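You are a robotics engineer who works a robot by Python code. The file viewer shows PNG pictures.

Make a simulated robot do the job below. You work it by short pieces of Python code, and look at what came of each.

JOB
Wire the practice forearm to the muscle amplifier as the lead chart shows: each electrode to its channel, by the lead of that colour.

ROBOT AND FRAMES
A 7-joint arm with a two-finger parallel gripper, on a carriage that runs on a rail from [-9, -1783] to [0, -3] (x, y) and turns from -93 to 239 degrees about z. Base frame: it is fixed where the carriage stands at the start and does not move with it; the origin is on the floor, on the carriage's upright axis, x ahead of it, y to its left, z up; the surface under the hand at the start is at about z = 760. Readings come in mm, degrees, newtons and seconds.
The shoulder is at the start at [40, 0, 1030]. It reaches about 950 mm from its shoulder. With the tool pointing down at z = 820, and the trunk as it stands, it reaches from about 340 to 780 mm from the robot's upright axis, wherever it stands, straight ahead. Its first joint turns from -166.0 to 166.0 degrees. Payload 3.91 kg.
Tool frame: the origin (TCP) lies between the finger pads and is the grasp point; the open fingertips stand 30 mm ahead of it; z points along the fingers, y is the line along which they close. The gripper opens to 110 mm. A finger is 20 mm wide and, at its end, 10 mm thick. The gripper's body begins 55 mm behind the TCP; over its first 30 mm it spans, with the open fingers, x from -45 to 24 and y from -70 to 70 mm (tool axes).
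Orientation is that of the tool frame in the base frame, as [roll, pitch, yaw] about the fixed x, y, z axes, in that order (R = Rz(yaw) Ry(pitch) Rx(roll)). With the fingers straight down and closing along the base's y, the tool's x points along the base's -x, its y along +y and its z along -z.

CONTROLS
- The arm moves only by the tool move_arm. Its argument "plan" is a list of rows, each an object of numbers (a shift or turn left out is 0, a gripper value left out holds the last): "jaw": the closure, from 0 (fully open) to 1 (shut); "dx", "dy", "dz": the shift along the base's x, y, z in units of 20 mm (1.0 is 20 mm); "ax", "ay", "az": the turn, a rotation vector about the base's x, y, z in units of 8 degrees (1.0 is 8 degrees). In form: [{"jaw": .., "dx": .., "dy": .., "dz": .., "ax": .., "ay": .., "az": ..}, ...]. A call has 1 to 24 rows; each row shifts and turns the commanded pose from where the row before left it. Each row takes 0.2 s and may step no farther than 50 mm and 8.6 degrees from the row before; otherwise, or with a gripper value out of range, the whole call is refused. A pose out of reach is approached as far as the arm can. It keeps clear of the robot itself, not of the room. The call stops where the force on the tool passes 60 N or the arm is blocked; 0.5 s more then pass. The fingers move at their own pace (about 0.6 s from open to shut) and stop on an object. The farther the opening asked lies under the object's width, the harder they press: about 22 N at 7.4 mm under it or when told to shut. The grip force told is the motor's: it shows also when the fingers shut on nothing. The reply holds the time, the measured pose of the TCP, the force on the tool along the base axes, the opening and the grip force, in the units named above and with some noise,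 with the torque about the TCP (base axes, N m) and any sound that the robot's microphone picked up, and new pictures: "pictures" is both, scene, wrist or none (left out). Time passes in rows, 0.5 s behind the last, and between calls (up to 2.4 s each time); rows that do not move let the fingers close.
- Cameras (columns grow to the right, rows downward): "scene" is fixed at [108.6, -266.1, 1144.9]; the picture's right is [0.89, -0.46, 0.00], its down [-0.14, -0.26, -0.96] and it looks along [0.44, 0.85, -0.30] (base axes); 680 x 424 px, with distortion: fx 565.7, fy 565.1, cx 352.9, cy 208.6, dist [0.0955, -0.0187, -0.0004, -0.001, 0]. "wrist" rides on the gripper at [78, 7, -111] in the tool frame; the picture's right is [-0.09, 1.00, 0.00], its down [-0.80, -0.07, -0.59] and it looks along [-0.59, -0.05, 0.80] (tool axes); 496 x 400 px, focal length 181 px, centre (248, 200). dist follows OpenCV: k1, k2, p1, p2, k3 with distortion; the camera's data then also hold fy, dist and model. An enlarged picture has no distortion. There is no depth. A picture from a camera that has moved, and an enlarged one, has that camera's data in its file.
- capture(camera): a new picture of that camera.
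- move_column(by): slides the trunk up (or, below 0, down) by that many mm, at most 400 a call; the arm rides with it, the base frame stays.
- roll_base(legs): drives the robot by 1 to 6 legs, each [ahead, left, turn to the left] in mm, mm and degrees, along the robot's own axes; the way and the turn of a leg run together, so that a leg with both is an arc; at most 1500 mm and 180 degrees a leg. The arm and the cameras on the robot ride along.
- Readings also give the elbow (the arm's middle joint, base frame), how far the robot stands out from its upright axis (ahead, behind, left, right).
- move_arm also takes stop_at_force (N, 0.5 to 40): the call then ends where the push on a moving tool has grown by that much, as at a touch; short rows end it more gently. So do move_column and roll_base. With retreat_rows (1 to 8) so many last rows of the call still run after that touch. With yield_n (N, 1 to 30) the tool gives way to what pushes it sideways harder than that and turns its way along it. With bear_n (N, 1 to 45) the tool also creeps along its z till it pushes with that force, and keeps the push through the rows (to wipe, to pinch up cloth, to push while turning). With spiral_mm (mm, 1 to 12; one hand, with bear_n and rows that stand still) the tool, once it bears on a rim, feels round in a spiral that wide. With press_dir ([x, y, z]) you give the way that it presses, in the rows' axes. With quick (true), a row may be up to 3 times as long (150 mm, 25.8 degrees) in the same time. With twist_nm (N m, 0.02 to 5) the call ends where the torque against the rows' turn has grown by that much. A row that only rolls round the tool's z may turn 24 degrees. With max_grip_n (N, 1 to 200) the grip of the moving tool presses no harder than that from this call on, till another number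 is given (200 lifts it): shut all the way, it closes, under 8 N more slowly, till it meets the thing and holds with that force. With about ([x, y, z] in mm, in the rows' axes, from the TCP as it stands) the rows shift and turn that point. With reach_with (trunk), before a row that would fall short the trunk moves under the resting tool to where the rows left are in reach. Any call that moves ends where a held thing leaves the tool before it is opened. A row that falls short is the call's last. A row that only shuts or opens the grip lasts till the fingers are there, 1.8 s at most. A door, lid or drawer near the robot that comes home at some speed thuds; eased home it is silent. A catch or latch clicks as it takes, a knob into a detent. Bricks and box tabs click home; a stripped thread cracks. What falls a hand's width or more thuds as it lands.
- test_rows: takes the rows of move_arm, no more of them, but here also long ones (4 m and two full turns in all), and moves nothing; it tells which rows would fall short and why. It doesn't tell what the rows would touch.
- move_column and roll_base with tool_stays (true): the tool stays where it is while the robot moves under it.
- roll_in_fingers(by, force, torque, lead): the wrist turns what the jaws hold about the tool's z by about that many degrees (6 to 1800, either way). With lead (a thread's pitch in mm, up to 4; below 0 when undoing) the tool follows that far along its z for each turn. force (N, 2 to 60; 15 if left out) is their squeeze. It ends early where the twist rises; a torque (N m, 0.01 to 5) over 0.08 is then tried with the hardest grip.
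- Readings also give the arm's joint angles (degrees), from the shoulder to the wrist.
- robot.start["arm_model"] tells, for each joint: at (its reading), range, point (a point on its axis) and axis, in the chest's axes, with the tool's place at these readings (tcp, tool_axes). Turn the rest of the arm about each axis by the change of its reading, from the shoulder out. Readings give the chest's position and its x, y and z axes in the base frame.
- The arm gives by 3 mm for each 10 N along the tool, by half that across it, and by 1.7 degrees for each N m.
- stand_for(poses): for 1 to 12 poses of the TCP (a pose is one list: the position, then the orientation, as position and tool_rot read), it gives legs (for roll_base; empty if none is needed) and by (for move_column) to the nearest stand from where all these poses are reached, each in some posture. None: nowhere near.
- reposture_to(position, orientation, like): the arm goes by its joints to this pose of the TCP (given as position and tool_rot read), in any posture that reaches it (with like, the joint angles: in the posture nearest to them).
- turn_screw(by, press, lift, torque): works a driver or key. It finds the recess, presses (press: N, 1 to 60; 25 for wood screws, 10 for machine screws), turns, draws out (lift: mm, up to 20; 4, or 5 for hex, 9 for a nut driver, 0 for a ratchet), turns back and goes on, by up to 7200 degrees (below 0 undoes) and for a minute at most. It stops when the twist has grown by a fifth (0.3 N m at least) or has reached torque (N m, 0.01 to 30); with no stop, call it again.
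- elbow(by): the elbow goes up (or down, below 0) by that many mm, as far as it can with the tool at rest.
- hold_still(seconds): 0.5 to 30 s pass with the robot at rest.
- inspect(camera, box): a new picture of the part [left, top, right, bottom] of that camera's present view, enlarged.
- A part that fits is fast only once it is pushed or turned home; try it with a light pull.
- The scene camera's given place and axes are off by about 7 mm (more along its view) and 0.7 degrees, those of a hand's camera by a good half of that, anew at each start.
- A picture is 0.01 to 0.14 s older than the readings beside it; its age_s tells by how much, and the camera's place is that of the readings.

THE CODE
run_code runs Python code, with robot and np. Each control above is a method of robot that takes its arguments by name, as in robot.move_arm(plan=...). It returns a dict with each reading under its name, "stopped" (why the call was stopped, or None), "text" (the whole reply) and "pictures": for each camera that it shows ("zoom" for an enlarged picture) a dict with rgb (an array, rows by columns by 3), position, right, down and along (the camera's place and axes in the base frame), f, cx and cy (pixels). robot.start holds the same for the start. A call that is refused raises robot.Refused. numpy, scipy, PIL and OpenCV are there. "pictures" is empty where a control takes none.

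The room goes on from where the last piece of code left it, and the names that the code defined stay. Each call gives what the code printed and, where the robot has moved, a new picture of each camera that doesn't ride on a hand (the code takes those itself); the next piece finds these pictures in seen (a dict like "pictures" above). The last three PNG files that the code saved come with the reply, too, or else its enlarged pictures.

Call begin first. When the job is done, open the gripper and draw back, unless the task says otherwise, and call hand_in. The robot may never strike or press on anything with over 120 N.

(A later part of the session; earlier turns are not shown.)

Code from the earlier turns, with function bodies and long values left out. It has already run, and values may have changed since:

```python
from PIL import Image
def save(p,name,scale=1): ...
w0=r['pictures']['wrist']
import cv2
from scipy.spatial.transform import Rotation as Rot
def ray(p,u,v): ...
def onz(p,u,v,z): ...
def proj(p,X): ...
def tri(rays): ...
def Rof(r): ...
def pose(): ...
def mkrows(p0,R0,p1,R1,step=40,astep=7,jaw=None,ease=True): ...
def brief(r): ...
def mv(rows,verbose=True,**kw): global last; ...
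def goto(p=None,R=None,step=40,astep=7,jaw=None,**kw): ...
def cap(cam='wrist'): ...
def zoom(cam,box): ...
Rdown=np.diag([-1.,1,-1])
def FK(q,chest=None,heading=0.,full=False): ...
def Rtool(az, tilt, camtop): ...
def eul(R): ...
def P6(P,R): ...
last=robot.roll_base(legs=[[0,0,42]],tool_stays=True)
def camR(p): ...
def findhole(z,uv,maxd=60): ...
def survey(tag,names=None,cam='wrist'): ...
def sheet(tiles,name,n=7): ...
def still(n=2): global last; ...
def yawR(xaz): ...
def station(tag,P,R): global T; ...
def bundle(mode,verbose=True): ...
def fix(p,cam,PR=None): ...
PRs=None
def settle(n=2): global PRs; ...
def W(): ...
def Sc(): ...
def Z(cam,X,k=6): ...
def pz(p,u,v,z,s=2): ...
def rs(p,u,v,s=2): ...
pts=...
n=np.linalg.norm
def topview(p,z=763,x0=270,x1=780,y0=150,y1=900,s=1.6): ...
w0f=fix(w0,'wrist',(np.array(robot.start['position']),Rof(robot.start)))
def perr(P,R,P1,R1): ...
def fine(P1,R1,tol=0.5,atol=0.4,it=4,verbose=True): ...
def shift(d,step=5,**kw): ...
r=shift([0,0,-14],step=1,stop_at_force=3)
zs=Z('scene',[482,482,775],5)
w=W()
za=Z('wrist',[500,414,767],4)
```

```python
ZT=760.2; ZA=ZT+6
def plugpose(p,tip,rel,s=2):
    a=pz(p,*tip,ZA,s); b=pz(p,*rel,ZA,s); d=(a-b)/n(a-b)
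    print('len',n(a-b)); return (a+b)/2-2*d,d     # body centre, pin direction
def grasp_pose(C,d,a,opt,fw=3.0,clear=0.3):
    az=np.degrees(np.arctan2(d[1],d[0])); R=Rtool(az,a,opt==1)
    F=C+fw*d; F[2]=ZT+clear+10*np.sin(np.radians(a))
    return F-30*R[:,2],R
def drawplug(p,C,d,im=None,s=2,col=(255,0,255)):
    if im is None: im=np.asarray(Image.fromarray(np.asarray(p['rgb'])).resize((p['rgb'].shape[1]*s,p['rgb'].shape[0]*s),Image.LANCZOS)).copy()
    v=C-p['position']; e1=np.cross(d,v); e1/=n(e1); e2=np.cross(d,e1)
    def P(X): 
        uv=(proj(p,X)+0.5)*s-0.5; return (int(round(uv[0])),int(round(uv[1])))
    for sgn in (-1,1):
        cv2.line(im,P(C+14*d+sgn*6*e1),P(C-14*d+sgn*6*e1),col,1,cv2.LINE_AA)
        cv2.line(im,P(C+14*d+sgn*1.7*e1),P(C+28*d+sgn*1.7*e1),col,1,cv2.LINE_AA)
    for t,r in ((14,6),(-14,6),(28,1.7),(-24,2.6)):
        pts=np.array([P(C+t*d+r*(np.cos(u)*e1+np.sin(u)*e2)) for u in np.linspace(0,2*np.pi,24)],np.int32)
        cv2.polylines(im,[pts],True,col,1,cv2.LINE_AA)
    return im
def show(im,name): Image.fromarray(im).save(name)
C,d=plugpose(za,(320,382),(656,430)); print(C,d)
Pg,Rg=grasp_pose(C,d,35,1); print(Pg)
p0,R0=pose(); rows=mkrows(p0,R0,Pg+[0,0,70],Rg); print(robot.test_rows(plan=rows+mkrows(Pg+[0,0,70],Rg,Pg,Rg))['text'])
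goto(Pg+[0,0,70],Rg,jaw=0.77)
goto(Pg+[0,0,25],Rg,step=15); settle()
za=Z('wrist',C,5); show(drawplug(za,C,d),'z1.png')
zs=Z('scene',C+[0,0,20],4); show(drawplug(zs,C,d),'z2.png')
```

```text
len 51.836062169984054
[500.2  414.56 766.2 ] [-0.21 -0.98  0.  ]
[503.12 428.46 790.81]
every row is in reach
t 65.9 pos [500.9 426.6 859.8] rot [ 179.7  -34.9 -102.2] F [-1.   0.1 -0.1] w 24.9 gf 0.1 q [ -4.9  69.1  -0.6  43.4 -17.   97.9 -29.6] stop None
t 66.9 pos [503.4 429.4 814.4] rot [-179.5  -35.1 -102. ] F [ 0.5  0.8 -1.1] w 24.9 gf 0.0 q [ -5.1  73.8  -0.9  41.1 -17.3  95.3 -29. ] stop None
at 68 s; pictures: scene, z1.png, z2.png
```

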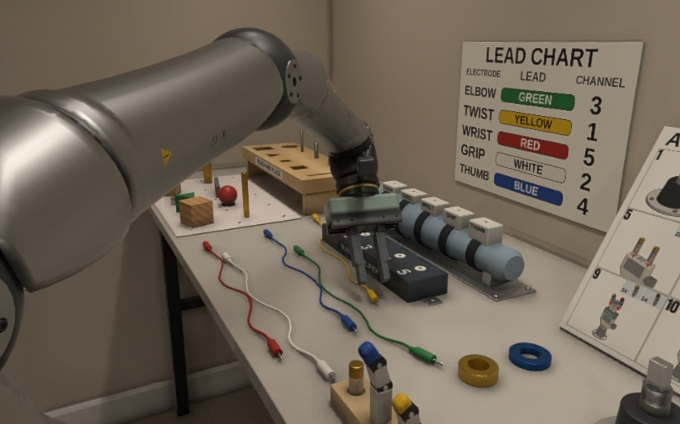

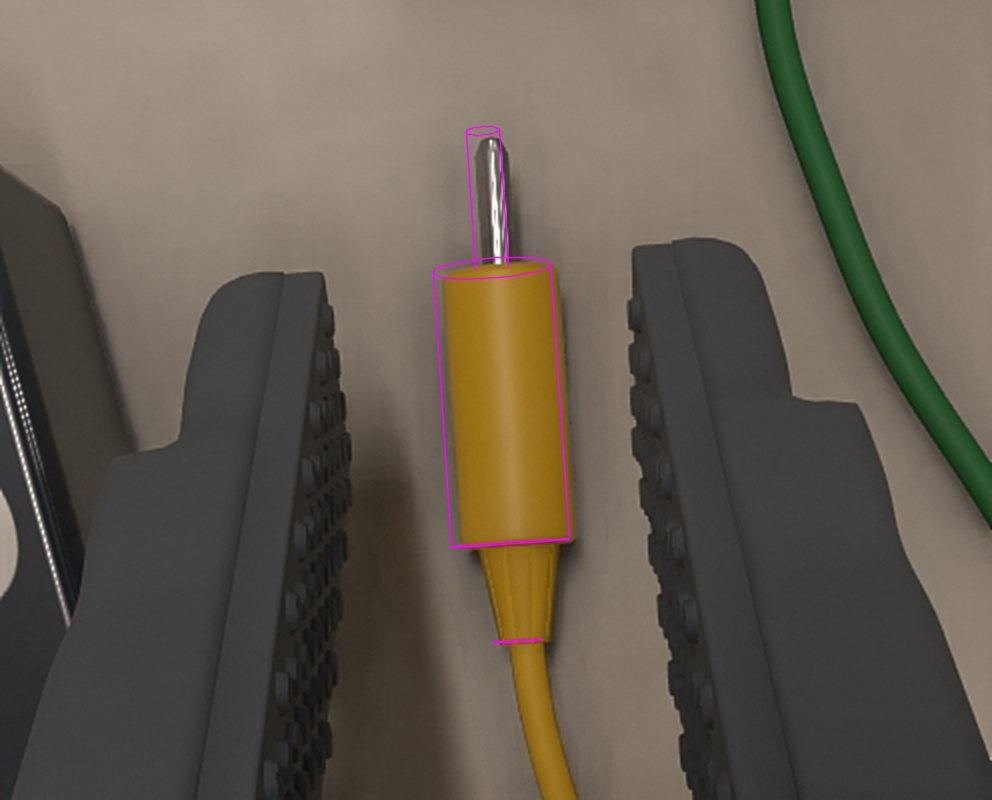

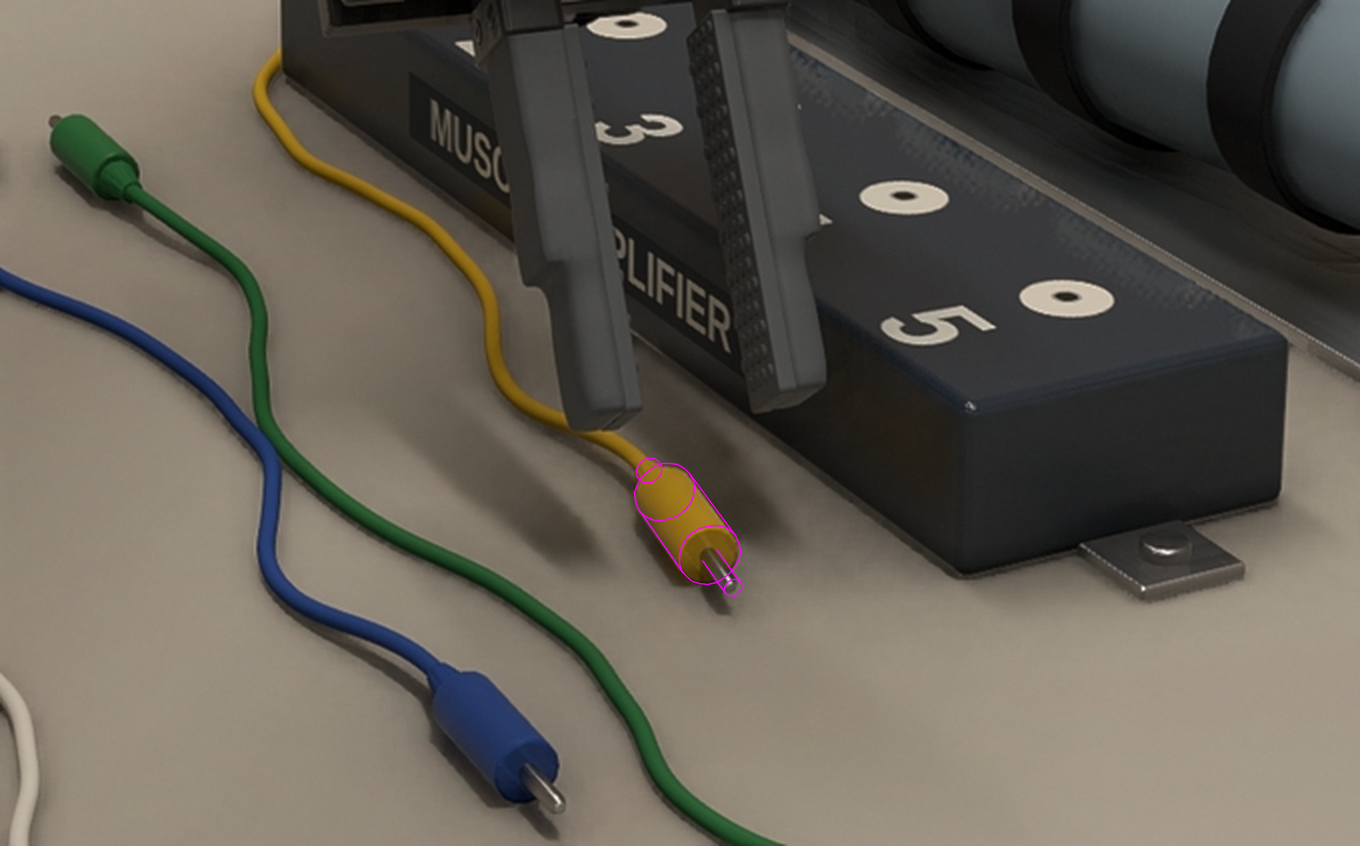

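```python
C,d=plugpose(za,(490,136),(526,641)); print(C,d)
Pg,Rg=grasp_pose(C,d,35,1)
def descend_grab(Pg,Rg):
    global last
    goto(Pg+[0,0,7],Rg,step=6,stop_at_force=4)
    P,R=settle(1)
    rows=mkrows(P,R,Pg+[0,0,3],Rg,step=2)+mkrows(Pg+[0,0,3],Rg,Pg+[0,0,-4],Rg,step=0.7)
    last=robot.move_arm(plan=rows,stop_at_force=2.5); print('touch',np.array(last['position'])-Pg,last['stopped'])
    P,R=settle(1); print('rest',P-Pg,last['mean force'],perr(P,R,Pg,Rg)[1])
def close():
    global last
    last=robot.move_arm(plan=[dict(jaw=0.86),dict(jaw=0.89),dict(jaw=0.93),dict(jaw=1.0),dict(jaw=1.0)]); brief(last)
descend_grab(Pg,Rg)
za=Z('wrist',C,5); show(drawplug(za,C,d),'z1.png')
zs=Z('scene',C+[0,0,5],6); show(drawplug(zs,C,d),'z2.png')
```

```text
len 51.49983984403695
[499.42 415.12 766.2 ] [-0.2  -0.98  0.  ]
t 69.0 pos [501.9 427.5 798.9] rot [ 179.9  -34.9 -101.6] F [-0.5  0.7 -0.2] w 24.9 gf 0.1 q [ -5.   75.2  -0.6  41.  -17.   94.2 -28.8] stop None
touch [ 0.61  0.37 -0.81] stopped in row 10: the force on the tool changed by as much as was asked; the commanded pose now lies on the row's line, as far along as the tool got
rest [ 0.61  0.37 -0.81] [0.05, -0.02, 0.02] [-0.11 -0.06  0.02]
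at 73 s; pictures: scene, z1.png, z2.png
```

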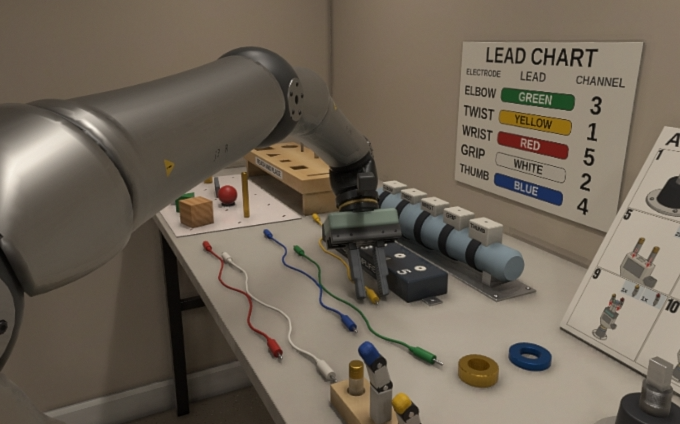

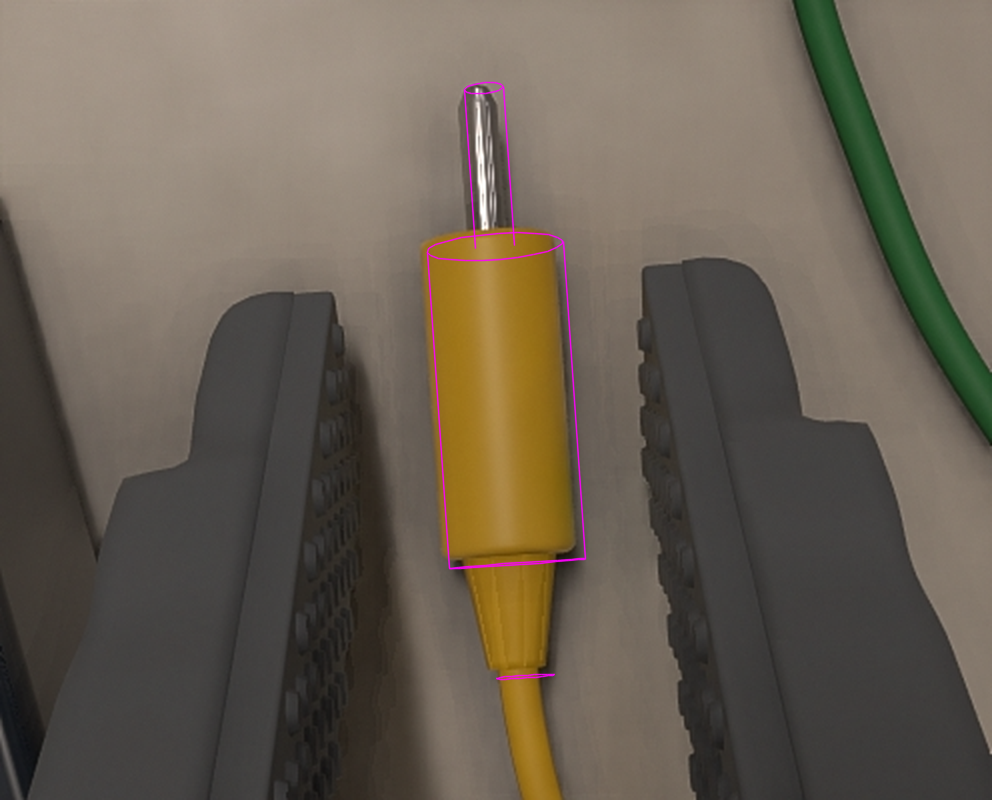

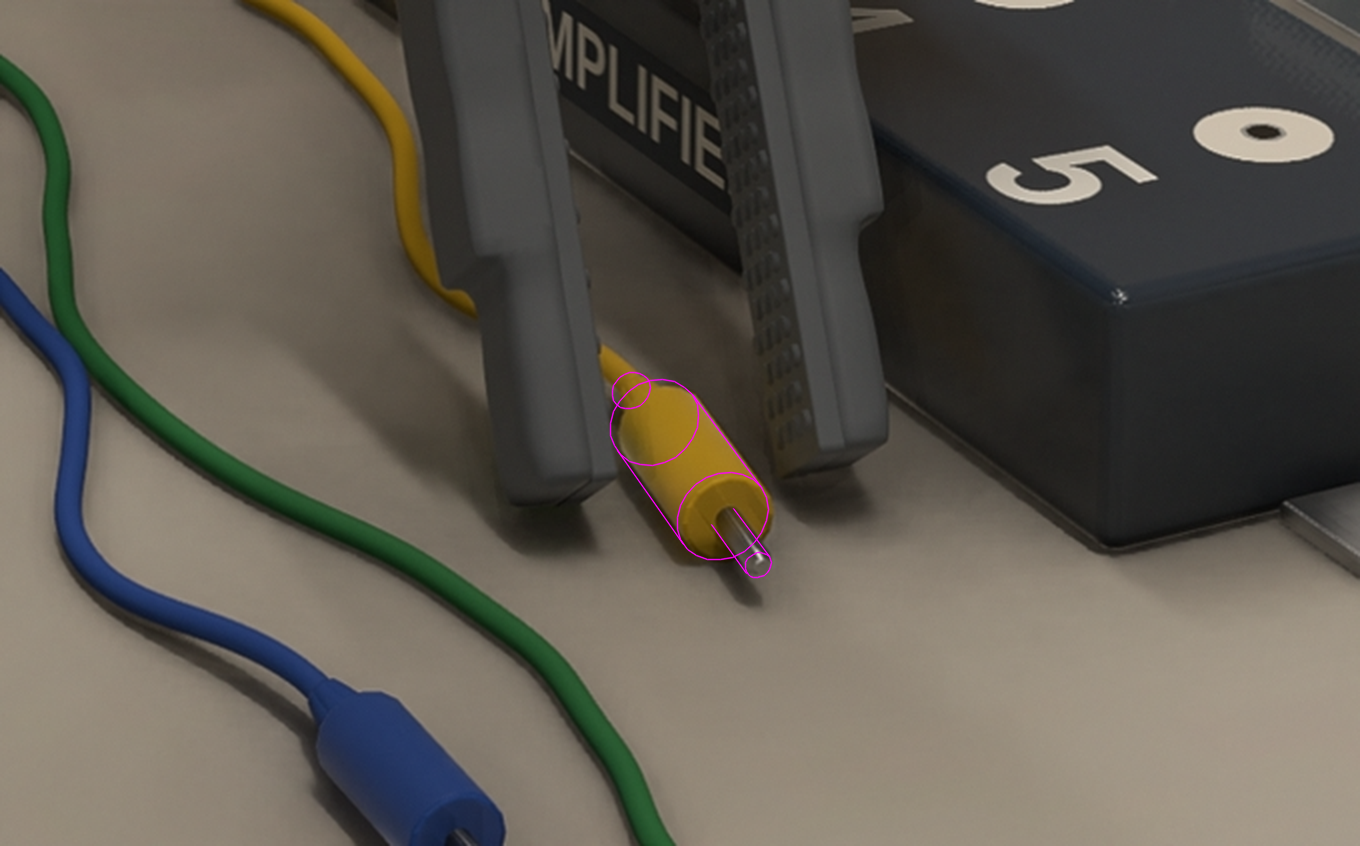

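```python
close(); P,R=settle(1)
Ct=R.T@(C-P); Ct[1]=0; dt_=R.T@d; dt_[1]=0; dt_/=n(dt_); print(Ct,dt_)
def held(): 
    P,R=PRs; return P+R@Ct,R@dt_
zh0=Z('wrist',held()[0],5); show(drawplug(zh0,*held()),'z0.png')
shift([0,-10,25],step=6); settle(1)
za=Z('wrist',held()[0],5); show(drawplug(za,*held()),'z1.png')
zs=Z('scene',held()[0],6); show(drawplug(zs,*held()),'z2.png')
```

```text
t 74.2 pos [503.2 430.7 790.6] rot [ 179.8  -35.  -101.6] F [-0.4 -0.6 -0.2] w 10.8 gf 19.5 q [ -5.1  76.7  -0.7  39.1 -17.   94.5 -29. ] stop None
[-0.79  0.   29.24] [0.82 0.   0.57]
t 76.1 pos [502.4 420.1 815.4] rot [ 179.8  -35.  -101.6] F [ 0.  -0.1  0.7] w 10.8 gf 19.2 q [ -4.7  71.8  -0.8  45.2 -17.2  93.2 -29.1] stop None
at 77 s; pictures: scene, z0.png, z1.png, z2.png
```

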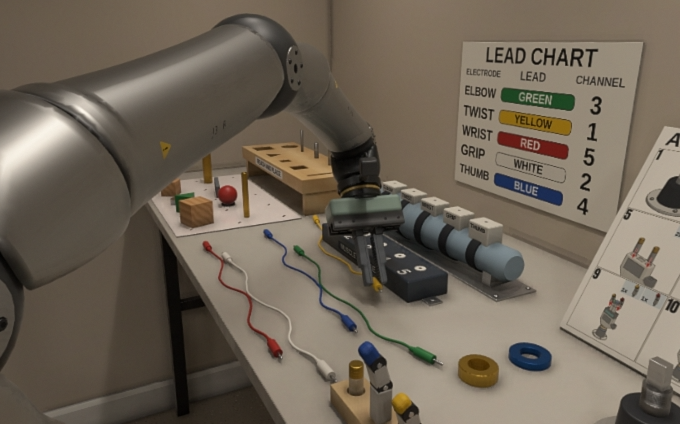

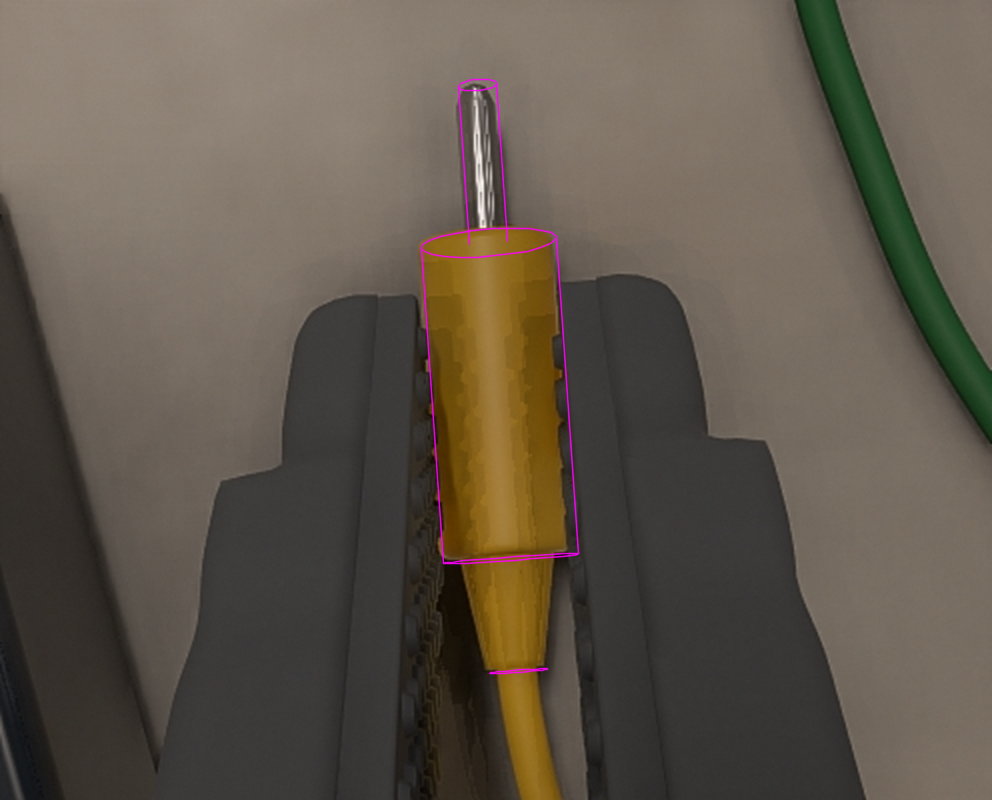

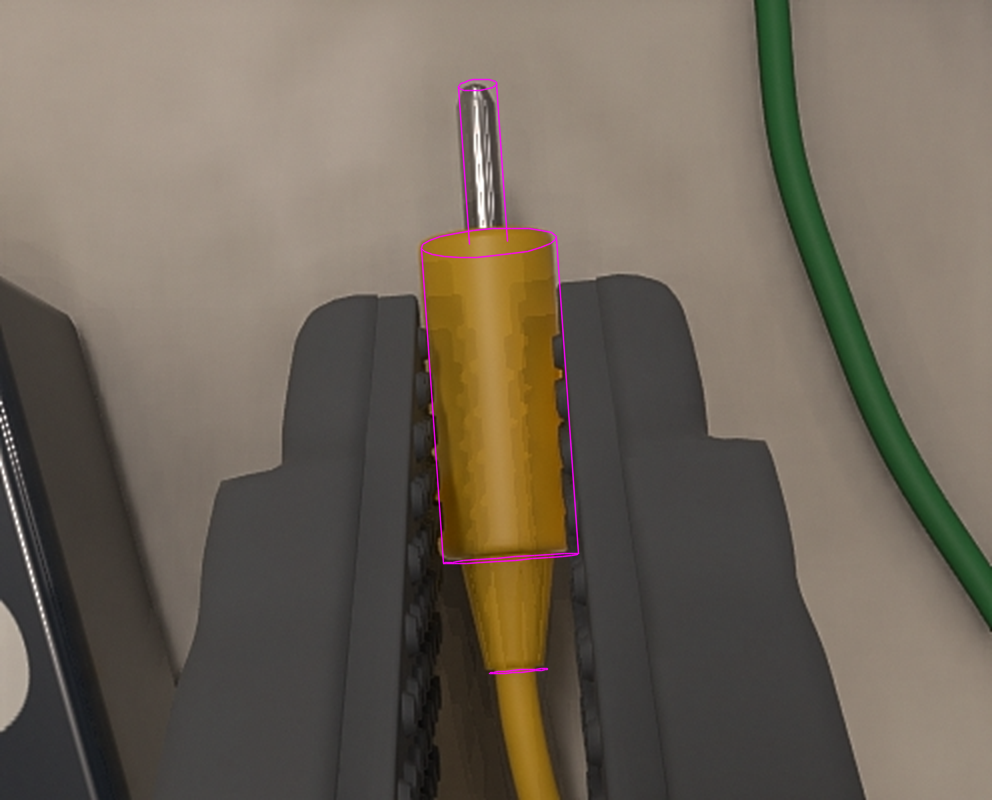

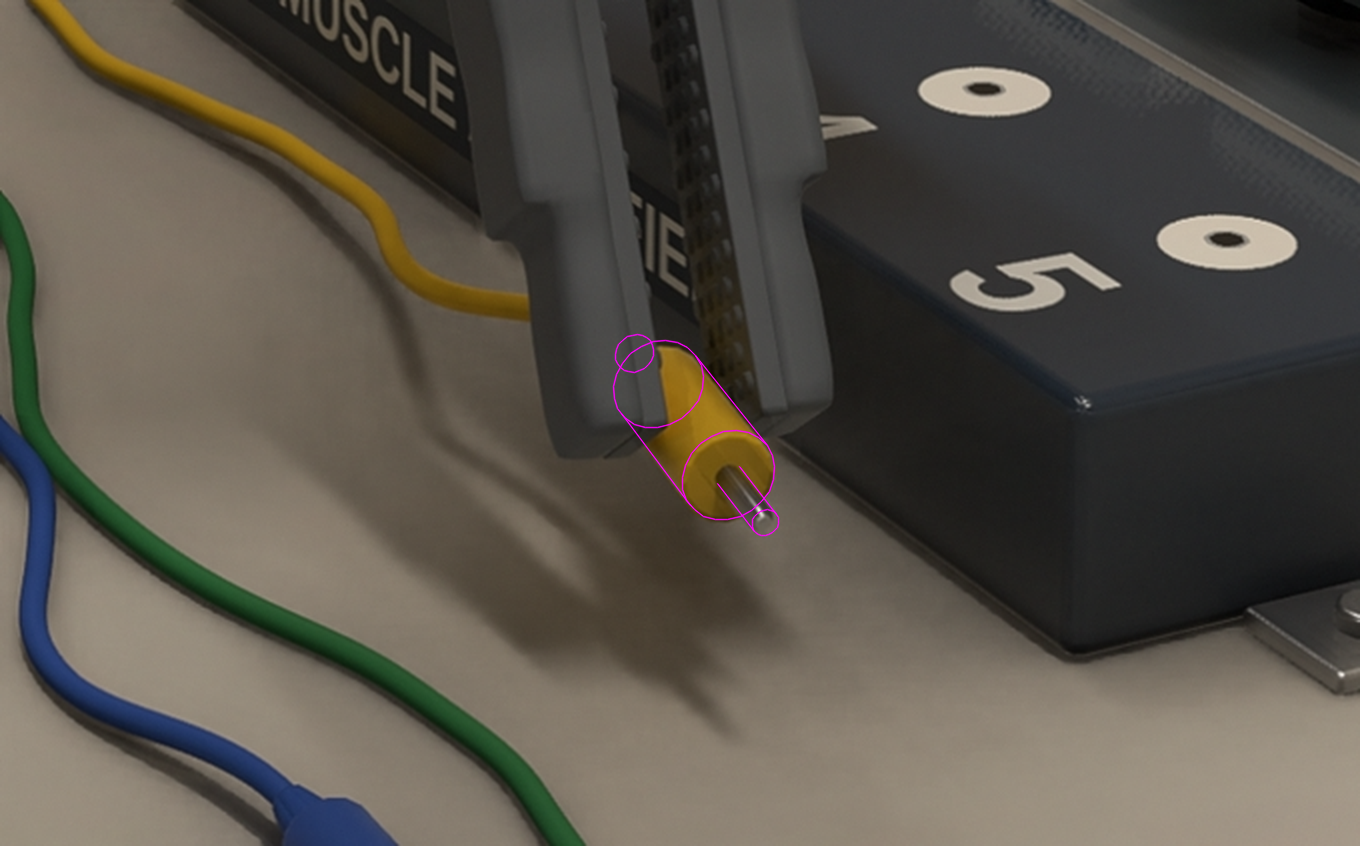

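```python
P,R=pose()
goto([495,300,850],R,step=15); settle(1)
zs=fix(zoom('scene',[180,130,560,367]),'scene'); save(zs,'z2.png',2)
```

```text
t 79.1 pos [495.9 299.7 849.3] rot [ 179.8  -35.  -101.6] F [ 0.5  0.  -0.9] w 10.8 gf 19.2 q [  1.1  53.7  -2.9  77.2 -19.8  77.7 -31.3] stop None
at 80 s; pictures: scene, z2.png
```

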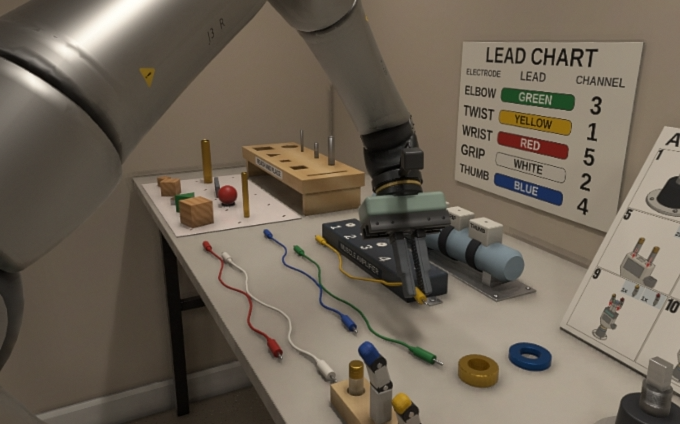

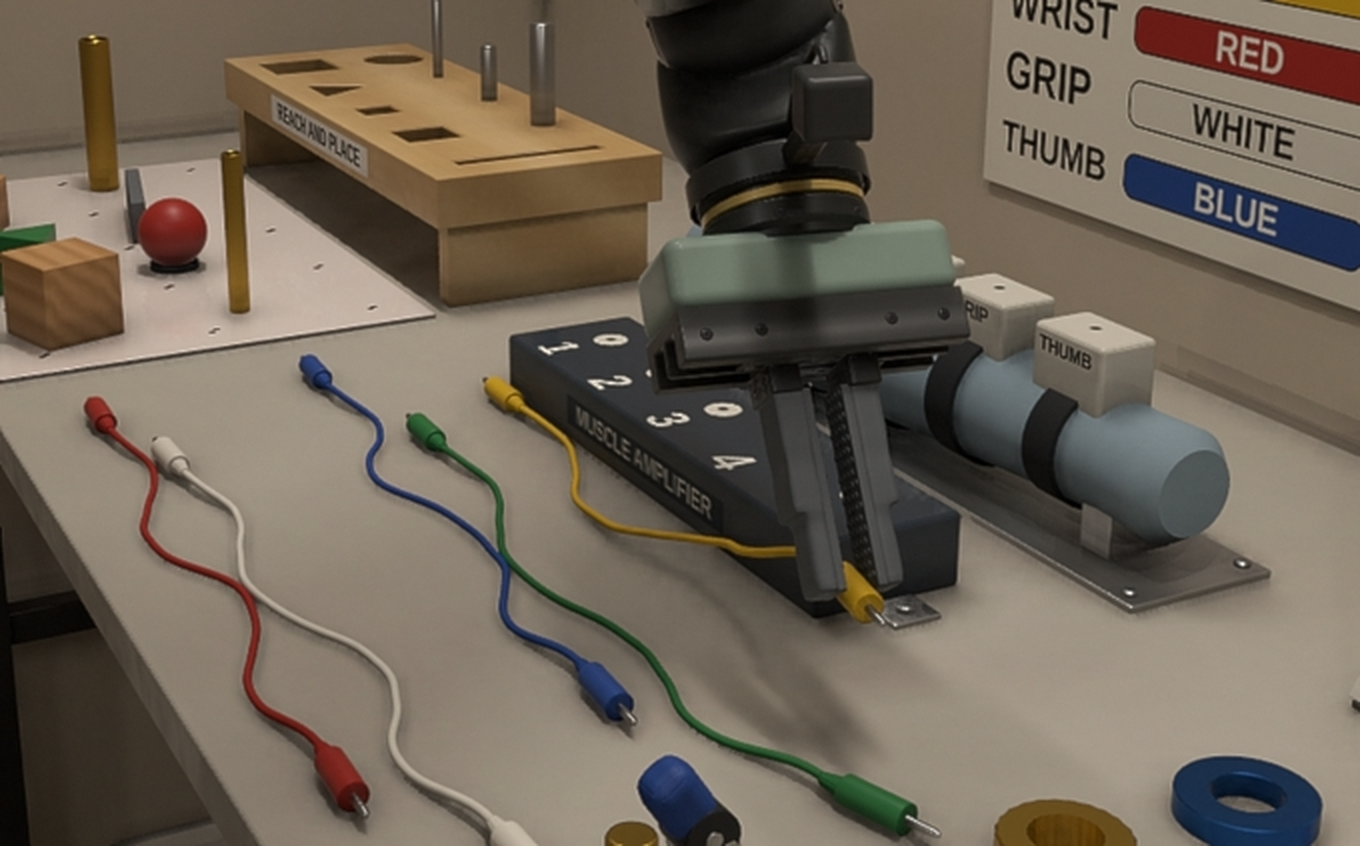

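```python
def plug_path(Cw,R1,step=20,astep=6):
    # rows that carry the held plug's centre on a straight line
    P0,R0=pose(); C0=P0+R0@Ct; rv=Rot.from_matrix(R1@R0.T).as_rotvec()
    N=int(max(1,np.ceil(n(np.array(Cw)-C0)/step),np.ceil(np.degrees(n(rv))/astep))); rows=[];Pp,Rp=P0,R0
    for i in range(1,N+1):
        Ri=Rot.from_rotvec(rv*i/N).as_matrix()@R0; Pi=C0+(np.array(Cw)-C0)*i/N-Ri@Ct
        rows+=mkrows(Pp,Rp,Pi,Ri,step=50,astep=8.6); Pp,Rp=Pi,Ri
    return rows
def carry(Cw,R1=None,step=20,astep=6,**kw):
    if R1 is None: R1=pose()[1]
    rows=plug_path(Cw,R1,step,astep)
    for i in range(0,len(rows),24):
        t=robot.test_rows(plan=rows[i:i+24])['text']
        if 'every row' not in t: print('TEST',t); return None
        mv(rows[i:i+24],**kw)
        if last['stopped']: break
    return last
def Rins(az):
    # tool orientation with the held plug pointing straight down, hand pointing along az
    tilt=np.degrees(np.arccos(dt_[2])); R=Rtool(az,tilt,dt_[0]<0)
    v=R@dt_; ax=np.cross(v,[0,0,-1.]); return Rot.from_rotvec(ax).as_matrix()@R
def wide(name='z2.png',box=[150,90,600,371]):
    z=fix(zoom('scene',box),'scene'); save(z,name,2); return z
carry([490,330,920],Rins(78)); settle(1); zs=wide()
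w=W(); save(w,'wa.png',2)
```

```text
t 83.6 pos [485.2 306.  936.2] rot [-179.9   54.8 -102.1] F [ 0.5  1.  -0.5] w 10.8 gf 19.3 q [ 76.7  52.3  66.1 120.   27.4   8.4 -96.4] stop None
at 85 s; pictures: scene, z2.png, wa.png
```

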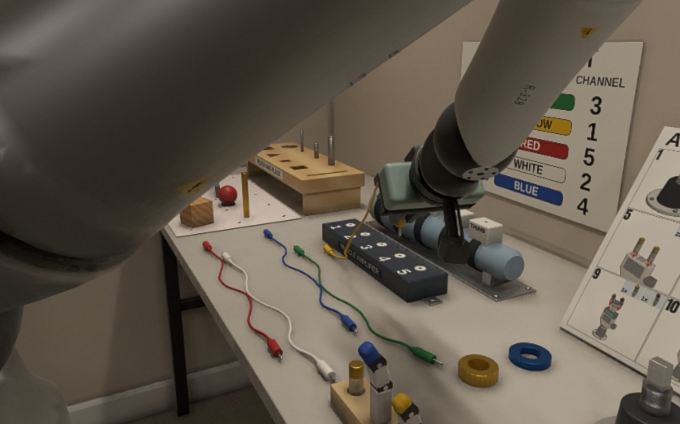

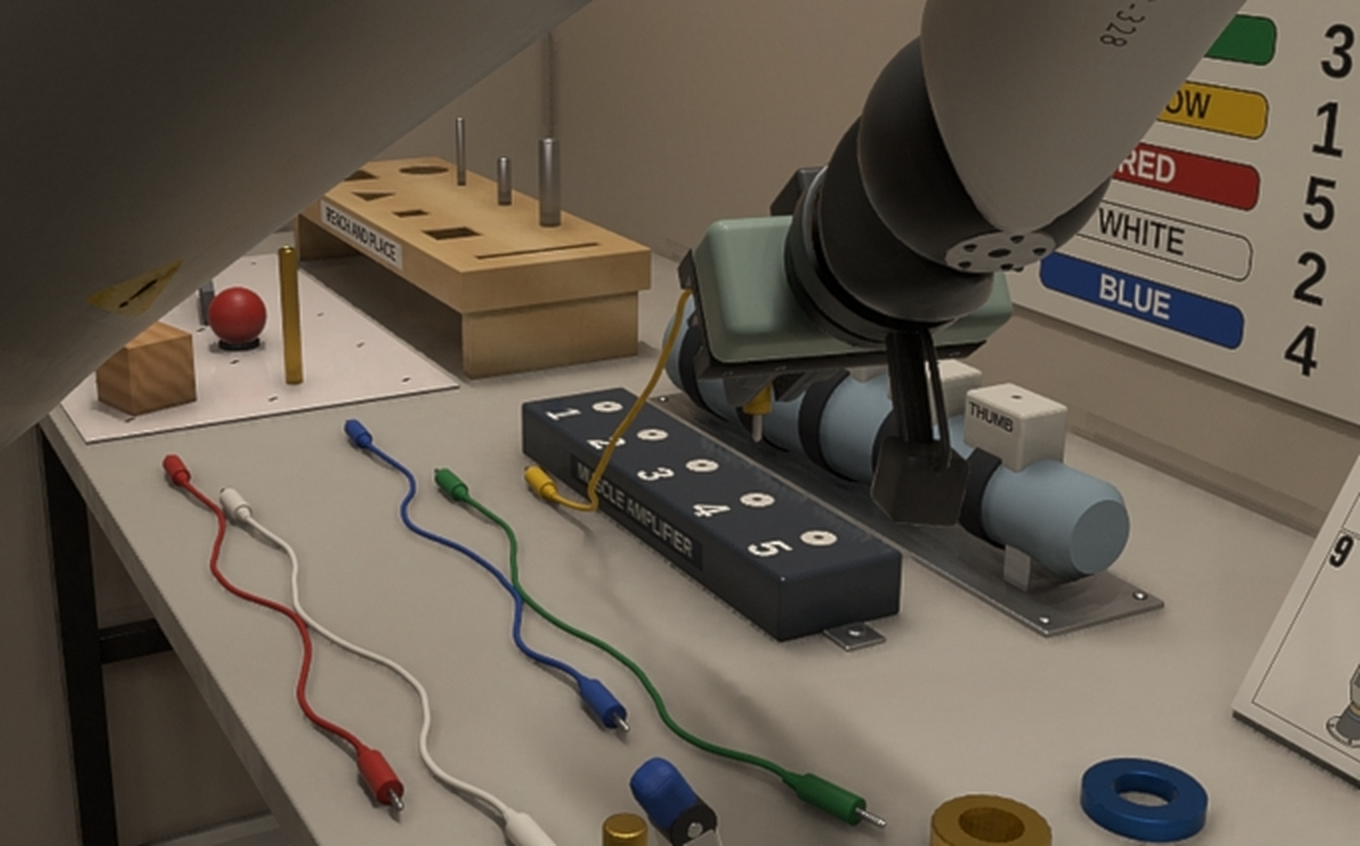

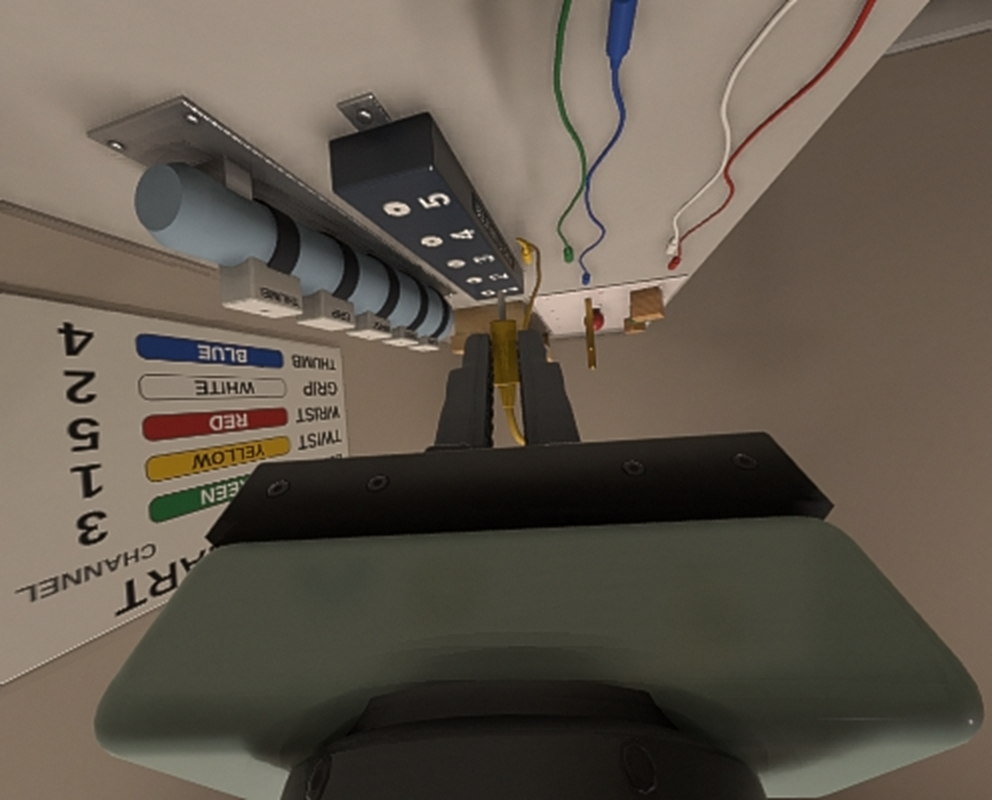

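```python
print(last['elbow'])
carry([545,420,935],Rins(50)); print(last['elbow'])
carry([590,520,935],Rins(30)); print(last['elbow']); settle(1); zs=wide()
w=W(); save(w,'wa.png',2)
```

```text
[305.2, -124.8, 1252.4]
t 86.2 pos [529.  402.7 952.2] rot [-179.7   55.  -129.5] F [ 0.5 -0.2 -0.2] w 10.8 gf 19.3 q [ 57.2  51.   64.7 114.5  41.9 -24.  -83.4] stop None
[333.9, -25.5, 1256.6]
t 88.5 pos [568.2 504.6 949.4] rot [ 179.9   55.3 -150. ] F [-0.3  0.6  0.3] w 10.8 gf 19.3 q [ 33.4  56.1  57.4  94.6  57.7 -44.2 -81.8] stop None
[351.9, 101.5, 1223.4]
at 89 s; pictures: scene, z2.png, wa.png
```

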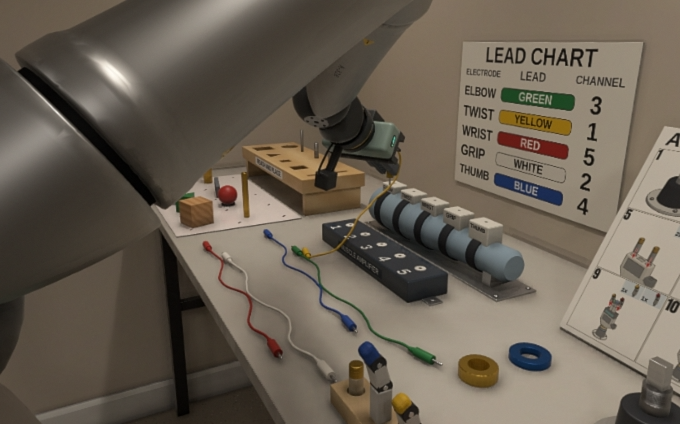

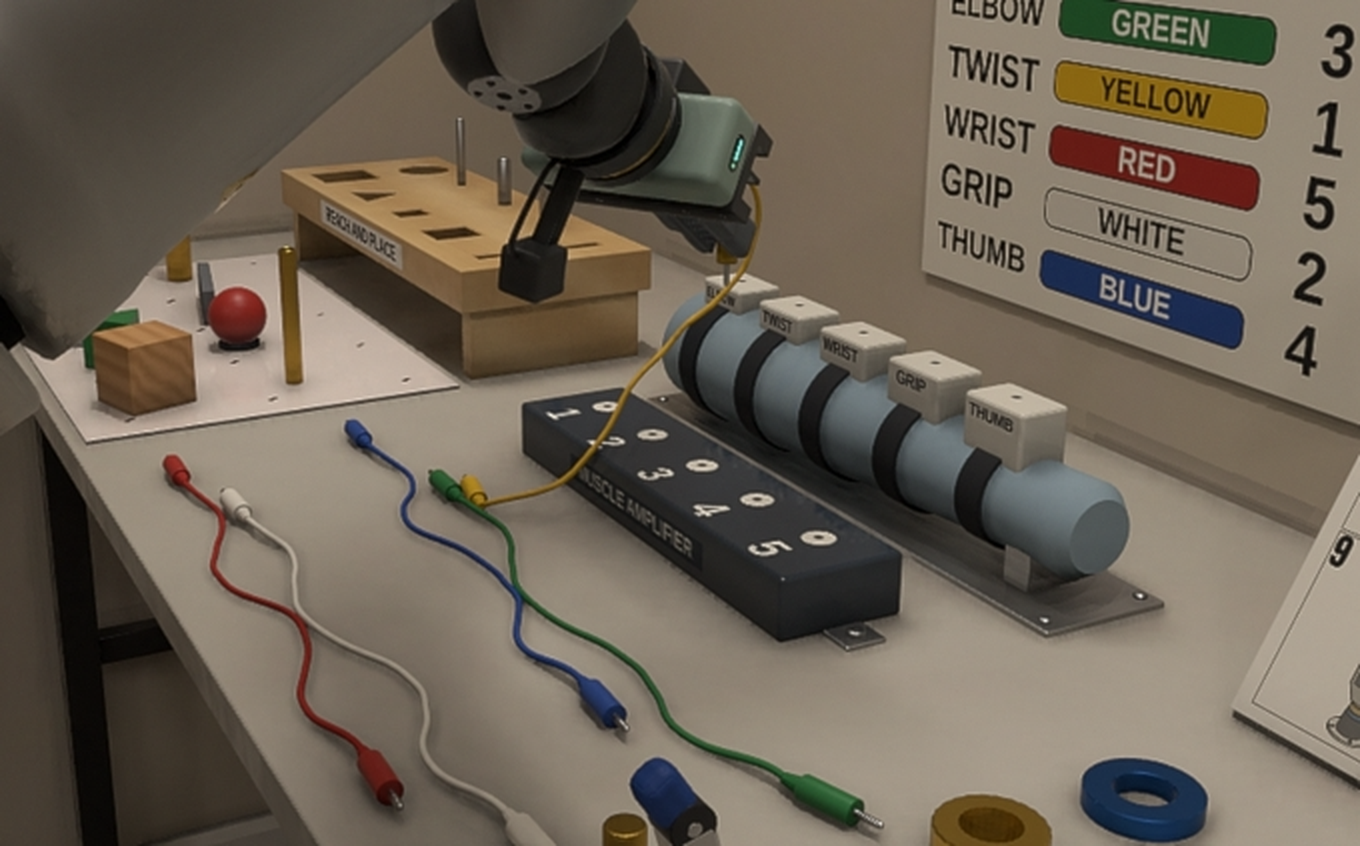

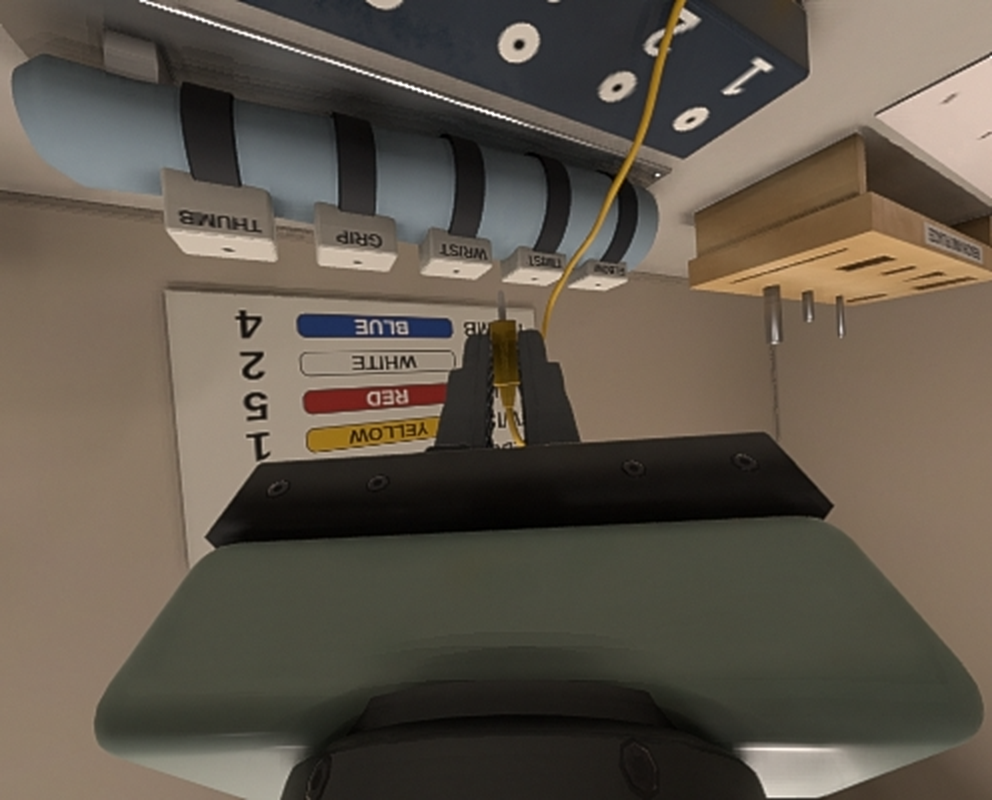

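```python
carry([587,655,925],Rins(28)); print(last['elbow']); settle(1); zs=wide('z1.png')
carry([587,655,875],Rins(28),step=10); settle(1); zs=wide()
w=W(); save(w,'wa.png',2)
```

```text
t 91.1 pos [567.4 644.9 942. ] rot [ 180.    54.8 -152. ] F [-0.6  0.8  1.1] w 10.8 gf 18.7 q [ 12.5  67.9  55.4  64.8  67.5 -49.3 -95.5] stop None
[329.6, 228.7, 1150.9]
t 93.6 pos [565.8 643.6 891.5] rot [-180.    54.9 -152.1] F [-0.4  0.2  0.2] w 10.8 gf 18.9 q [ 12.1  72.   54.   65.3  61.7 -48.3 -90.4] stop None
at 95 s; pictures: scene, z1.png, z2.png, wa.png
```

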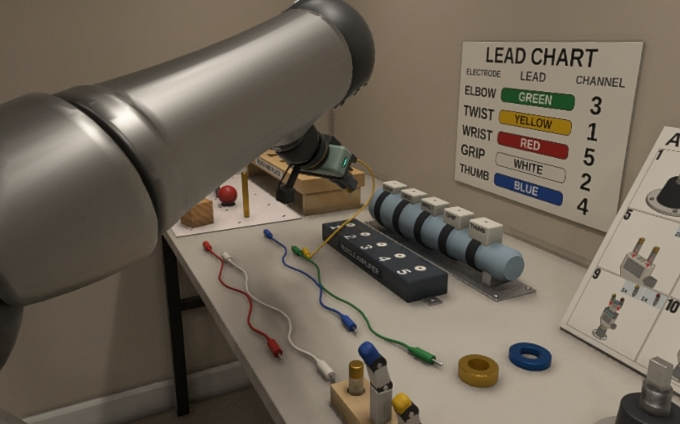

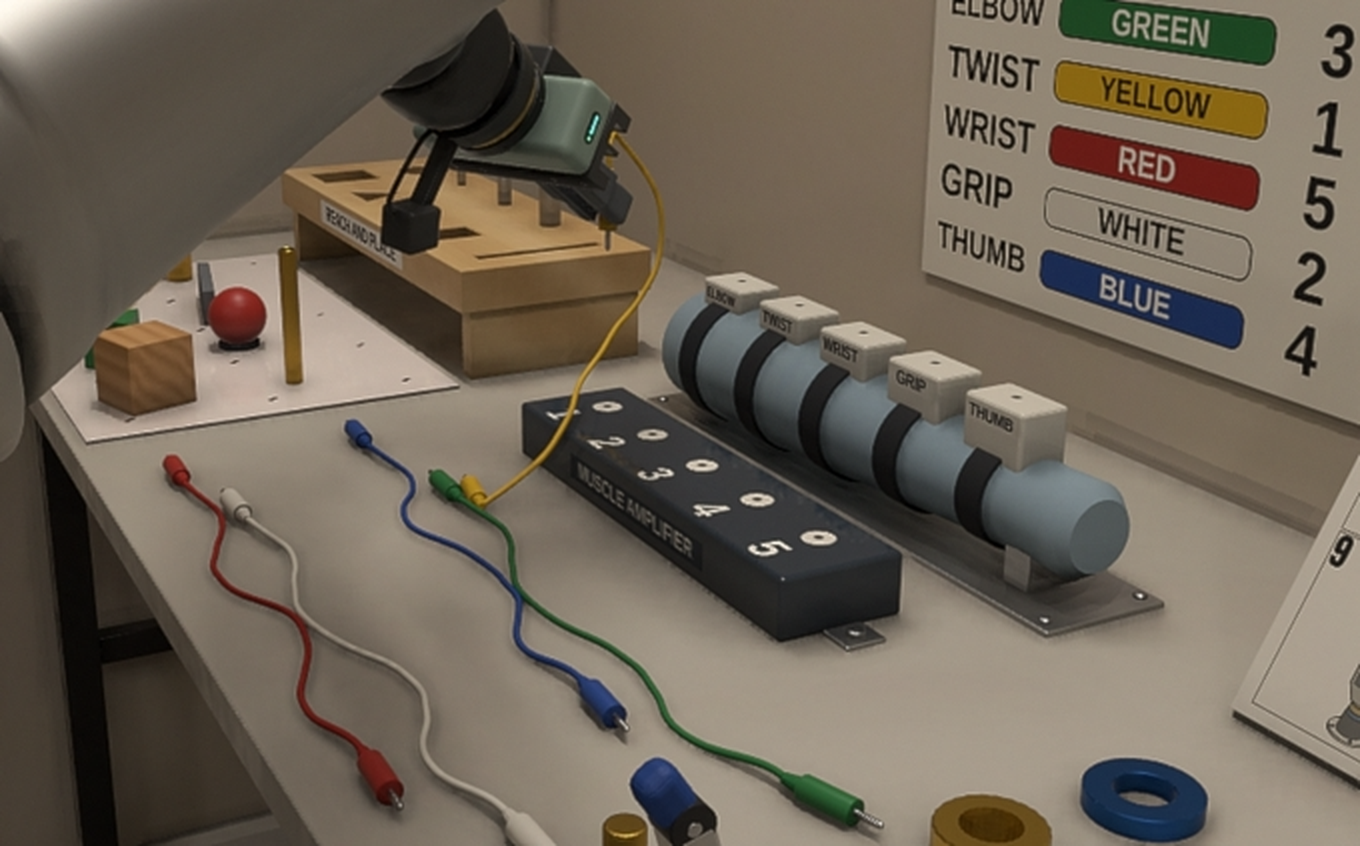

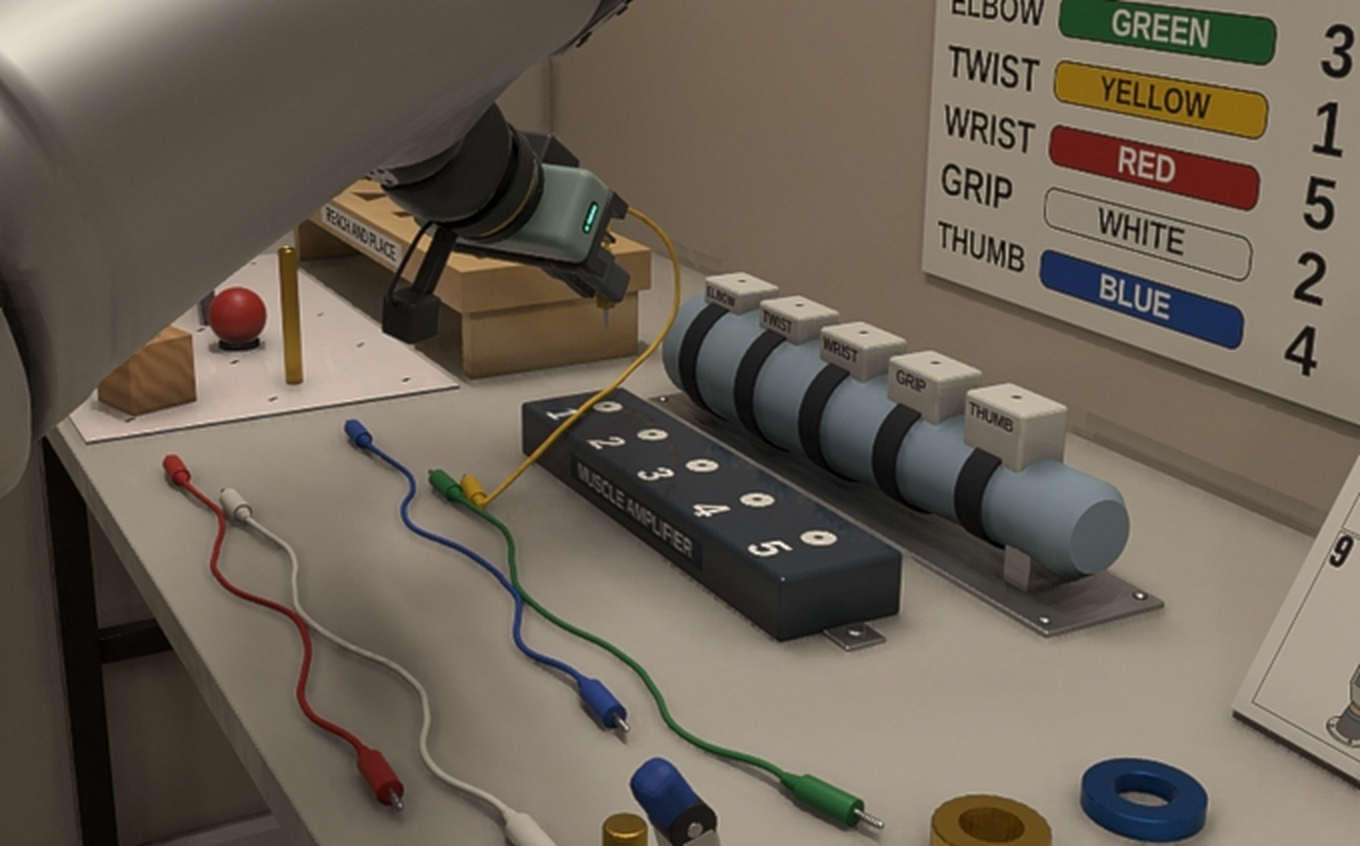

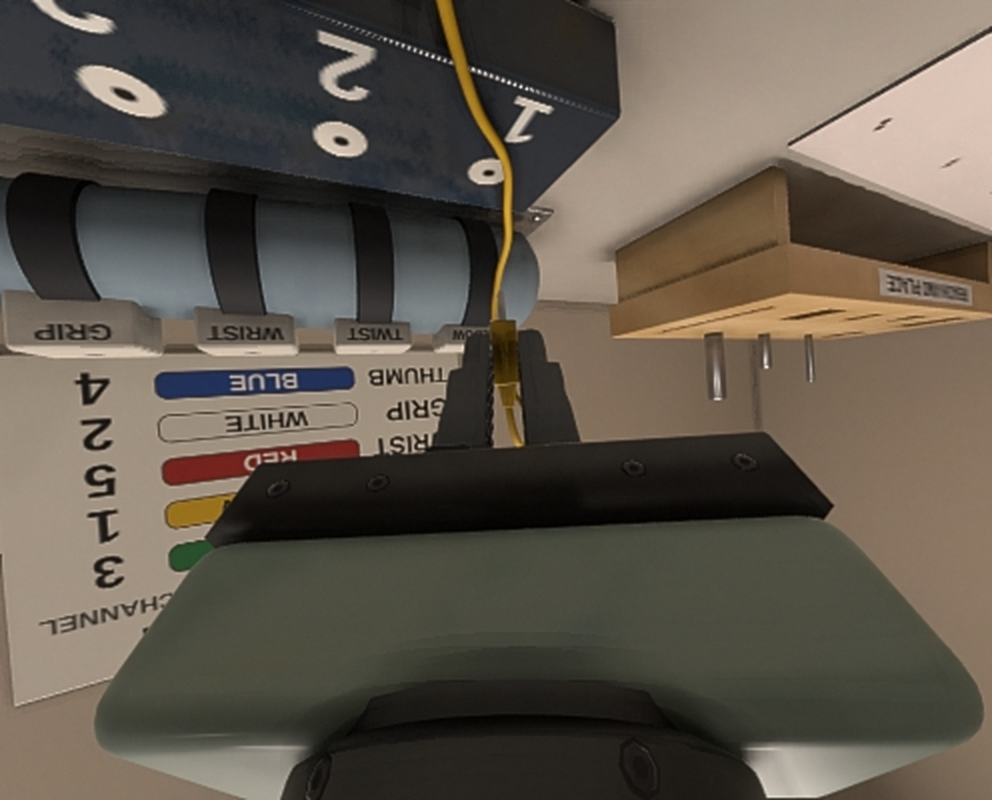

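```python
carry([587,645,870],Rins(55),step=10); print(last['elbow']); settle(1); zs=wide('z1.png')
w=W(); save(w,'wa.png',2)
```

```text
t 96.0 pos [572.2 625.3 886.9] rot [ 179.7   55.2 -125.1] F [ 0.7 -0.5  0.2] w 10.8 gf 19.0 q [  22.4   69.4   52.3   72.3   65.6  -20.  -110.2] stop None
[362.6, 175.2, 1141.1]
at 97 s; pictures: scene, z1.png, wa.png
```

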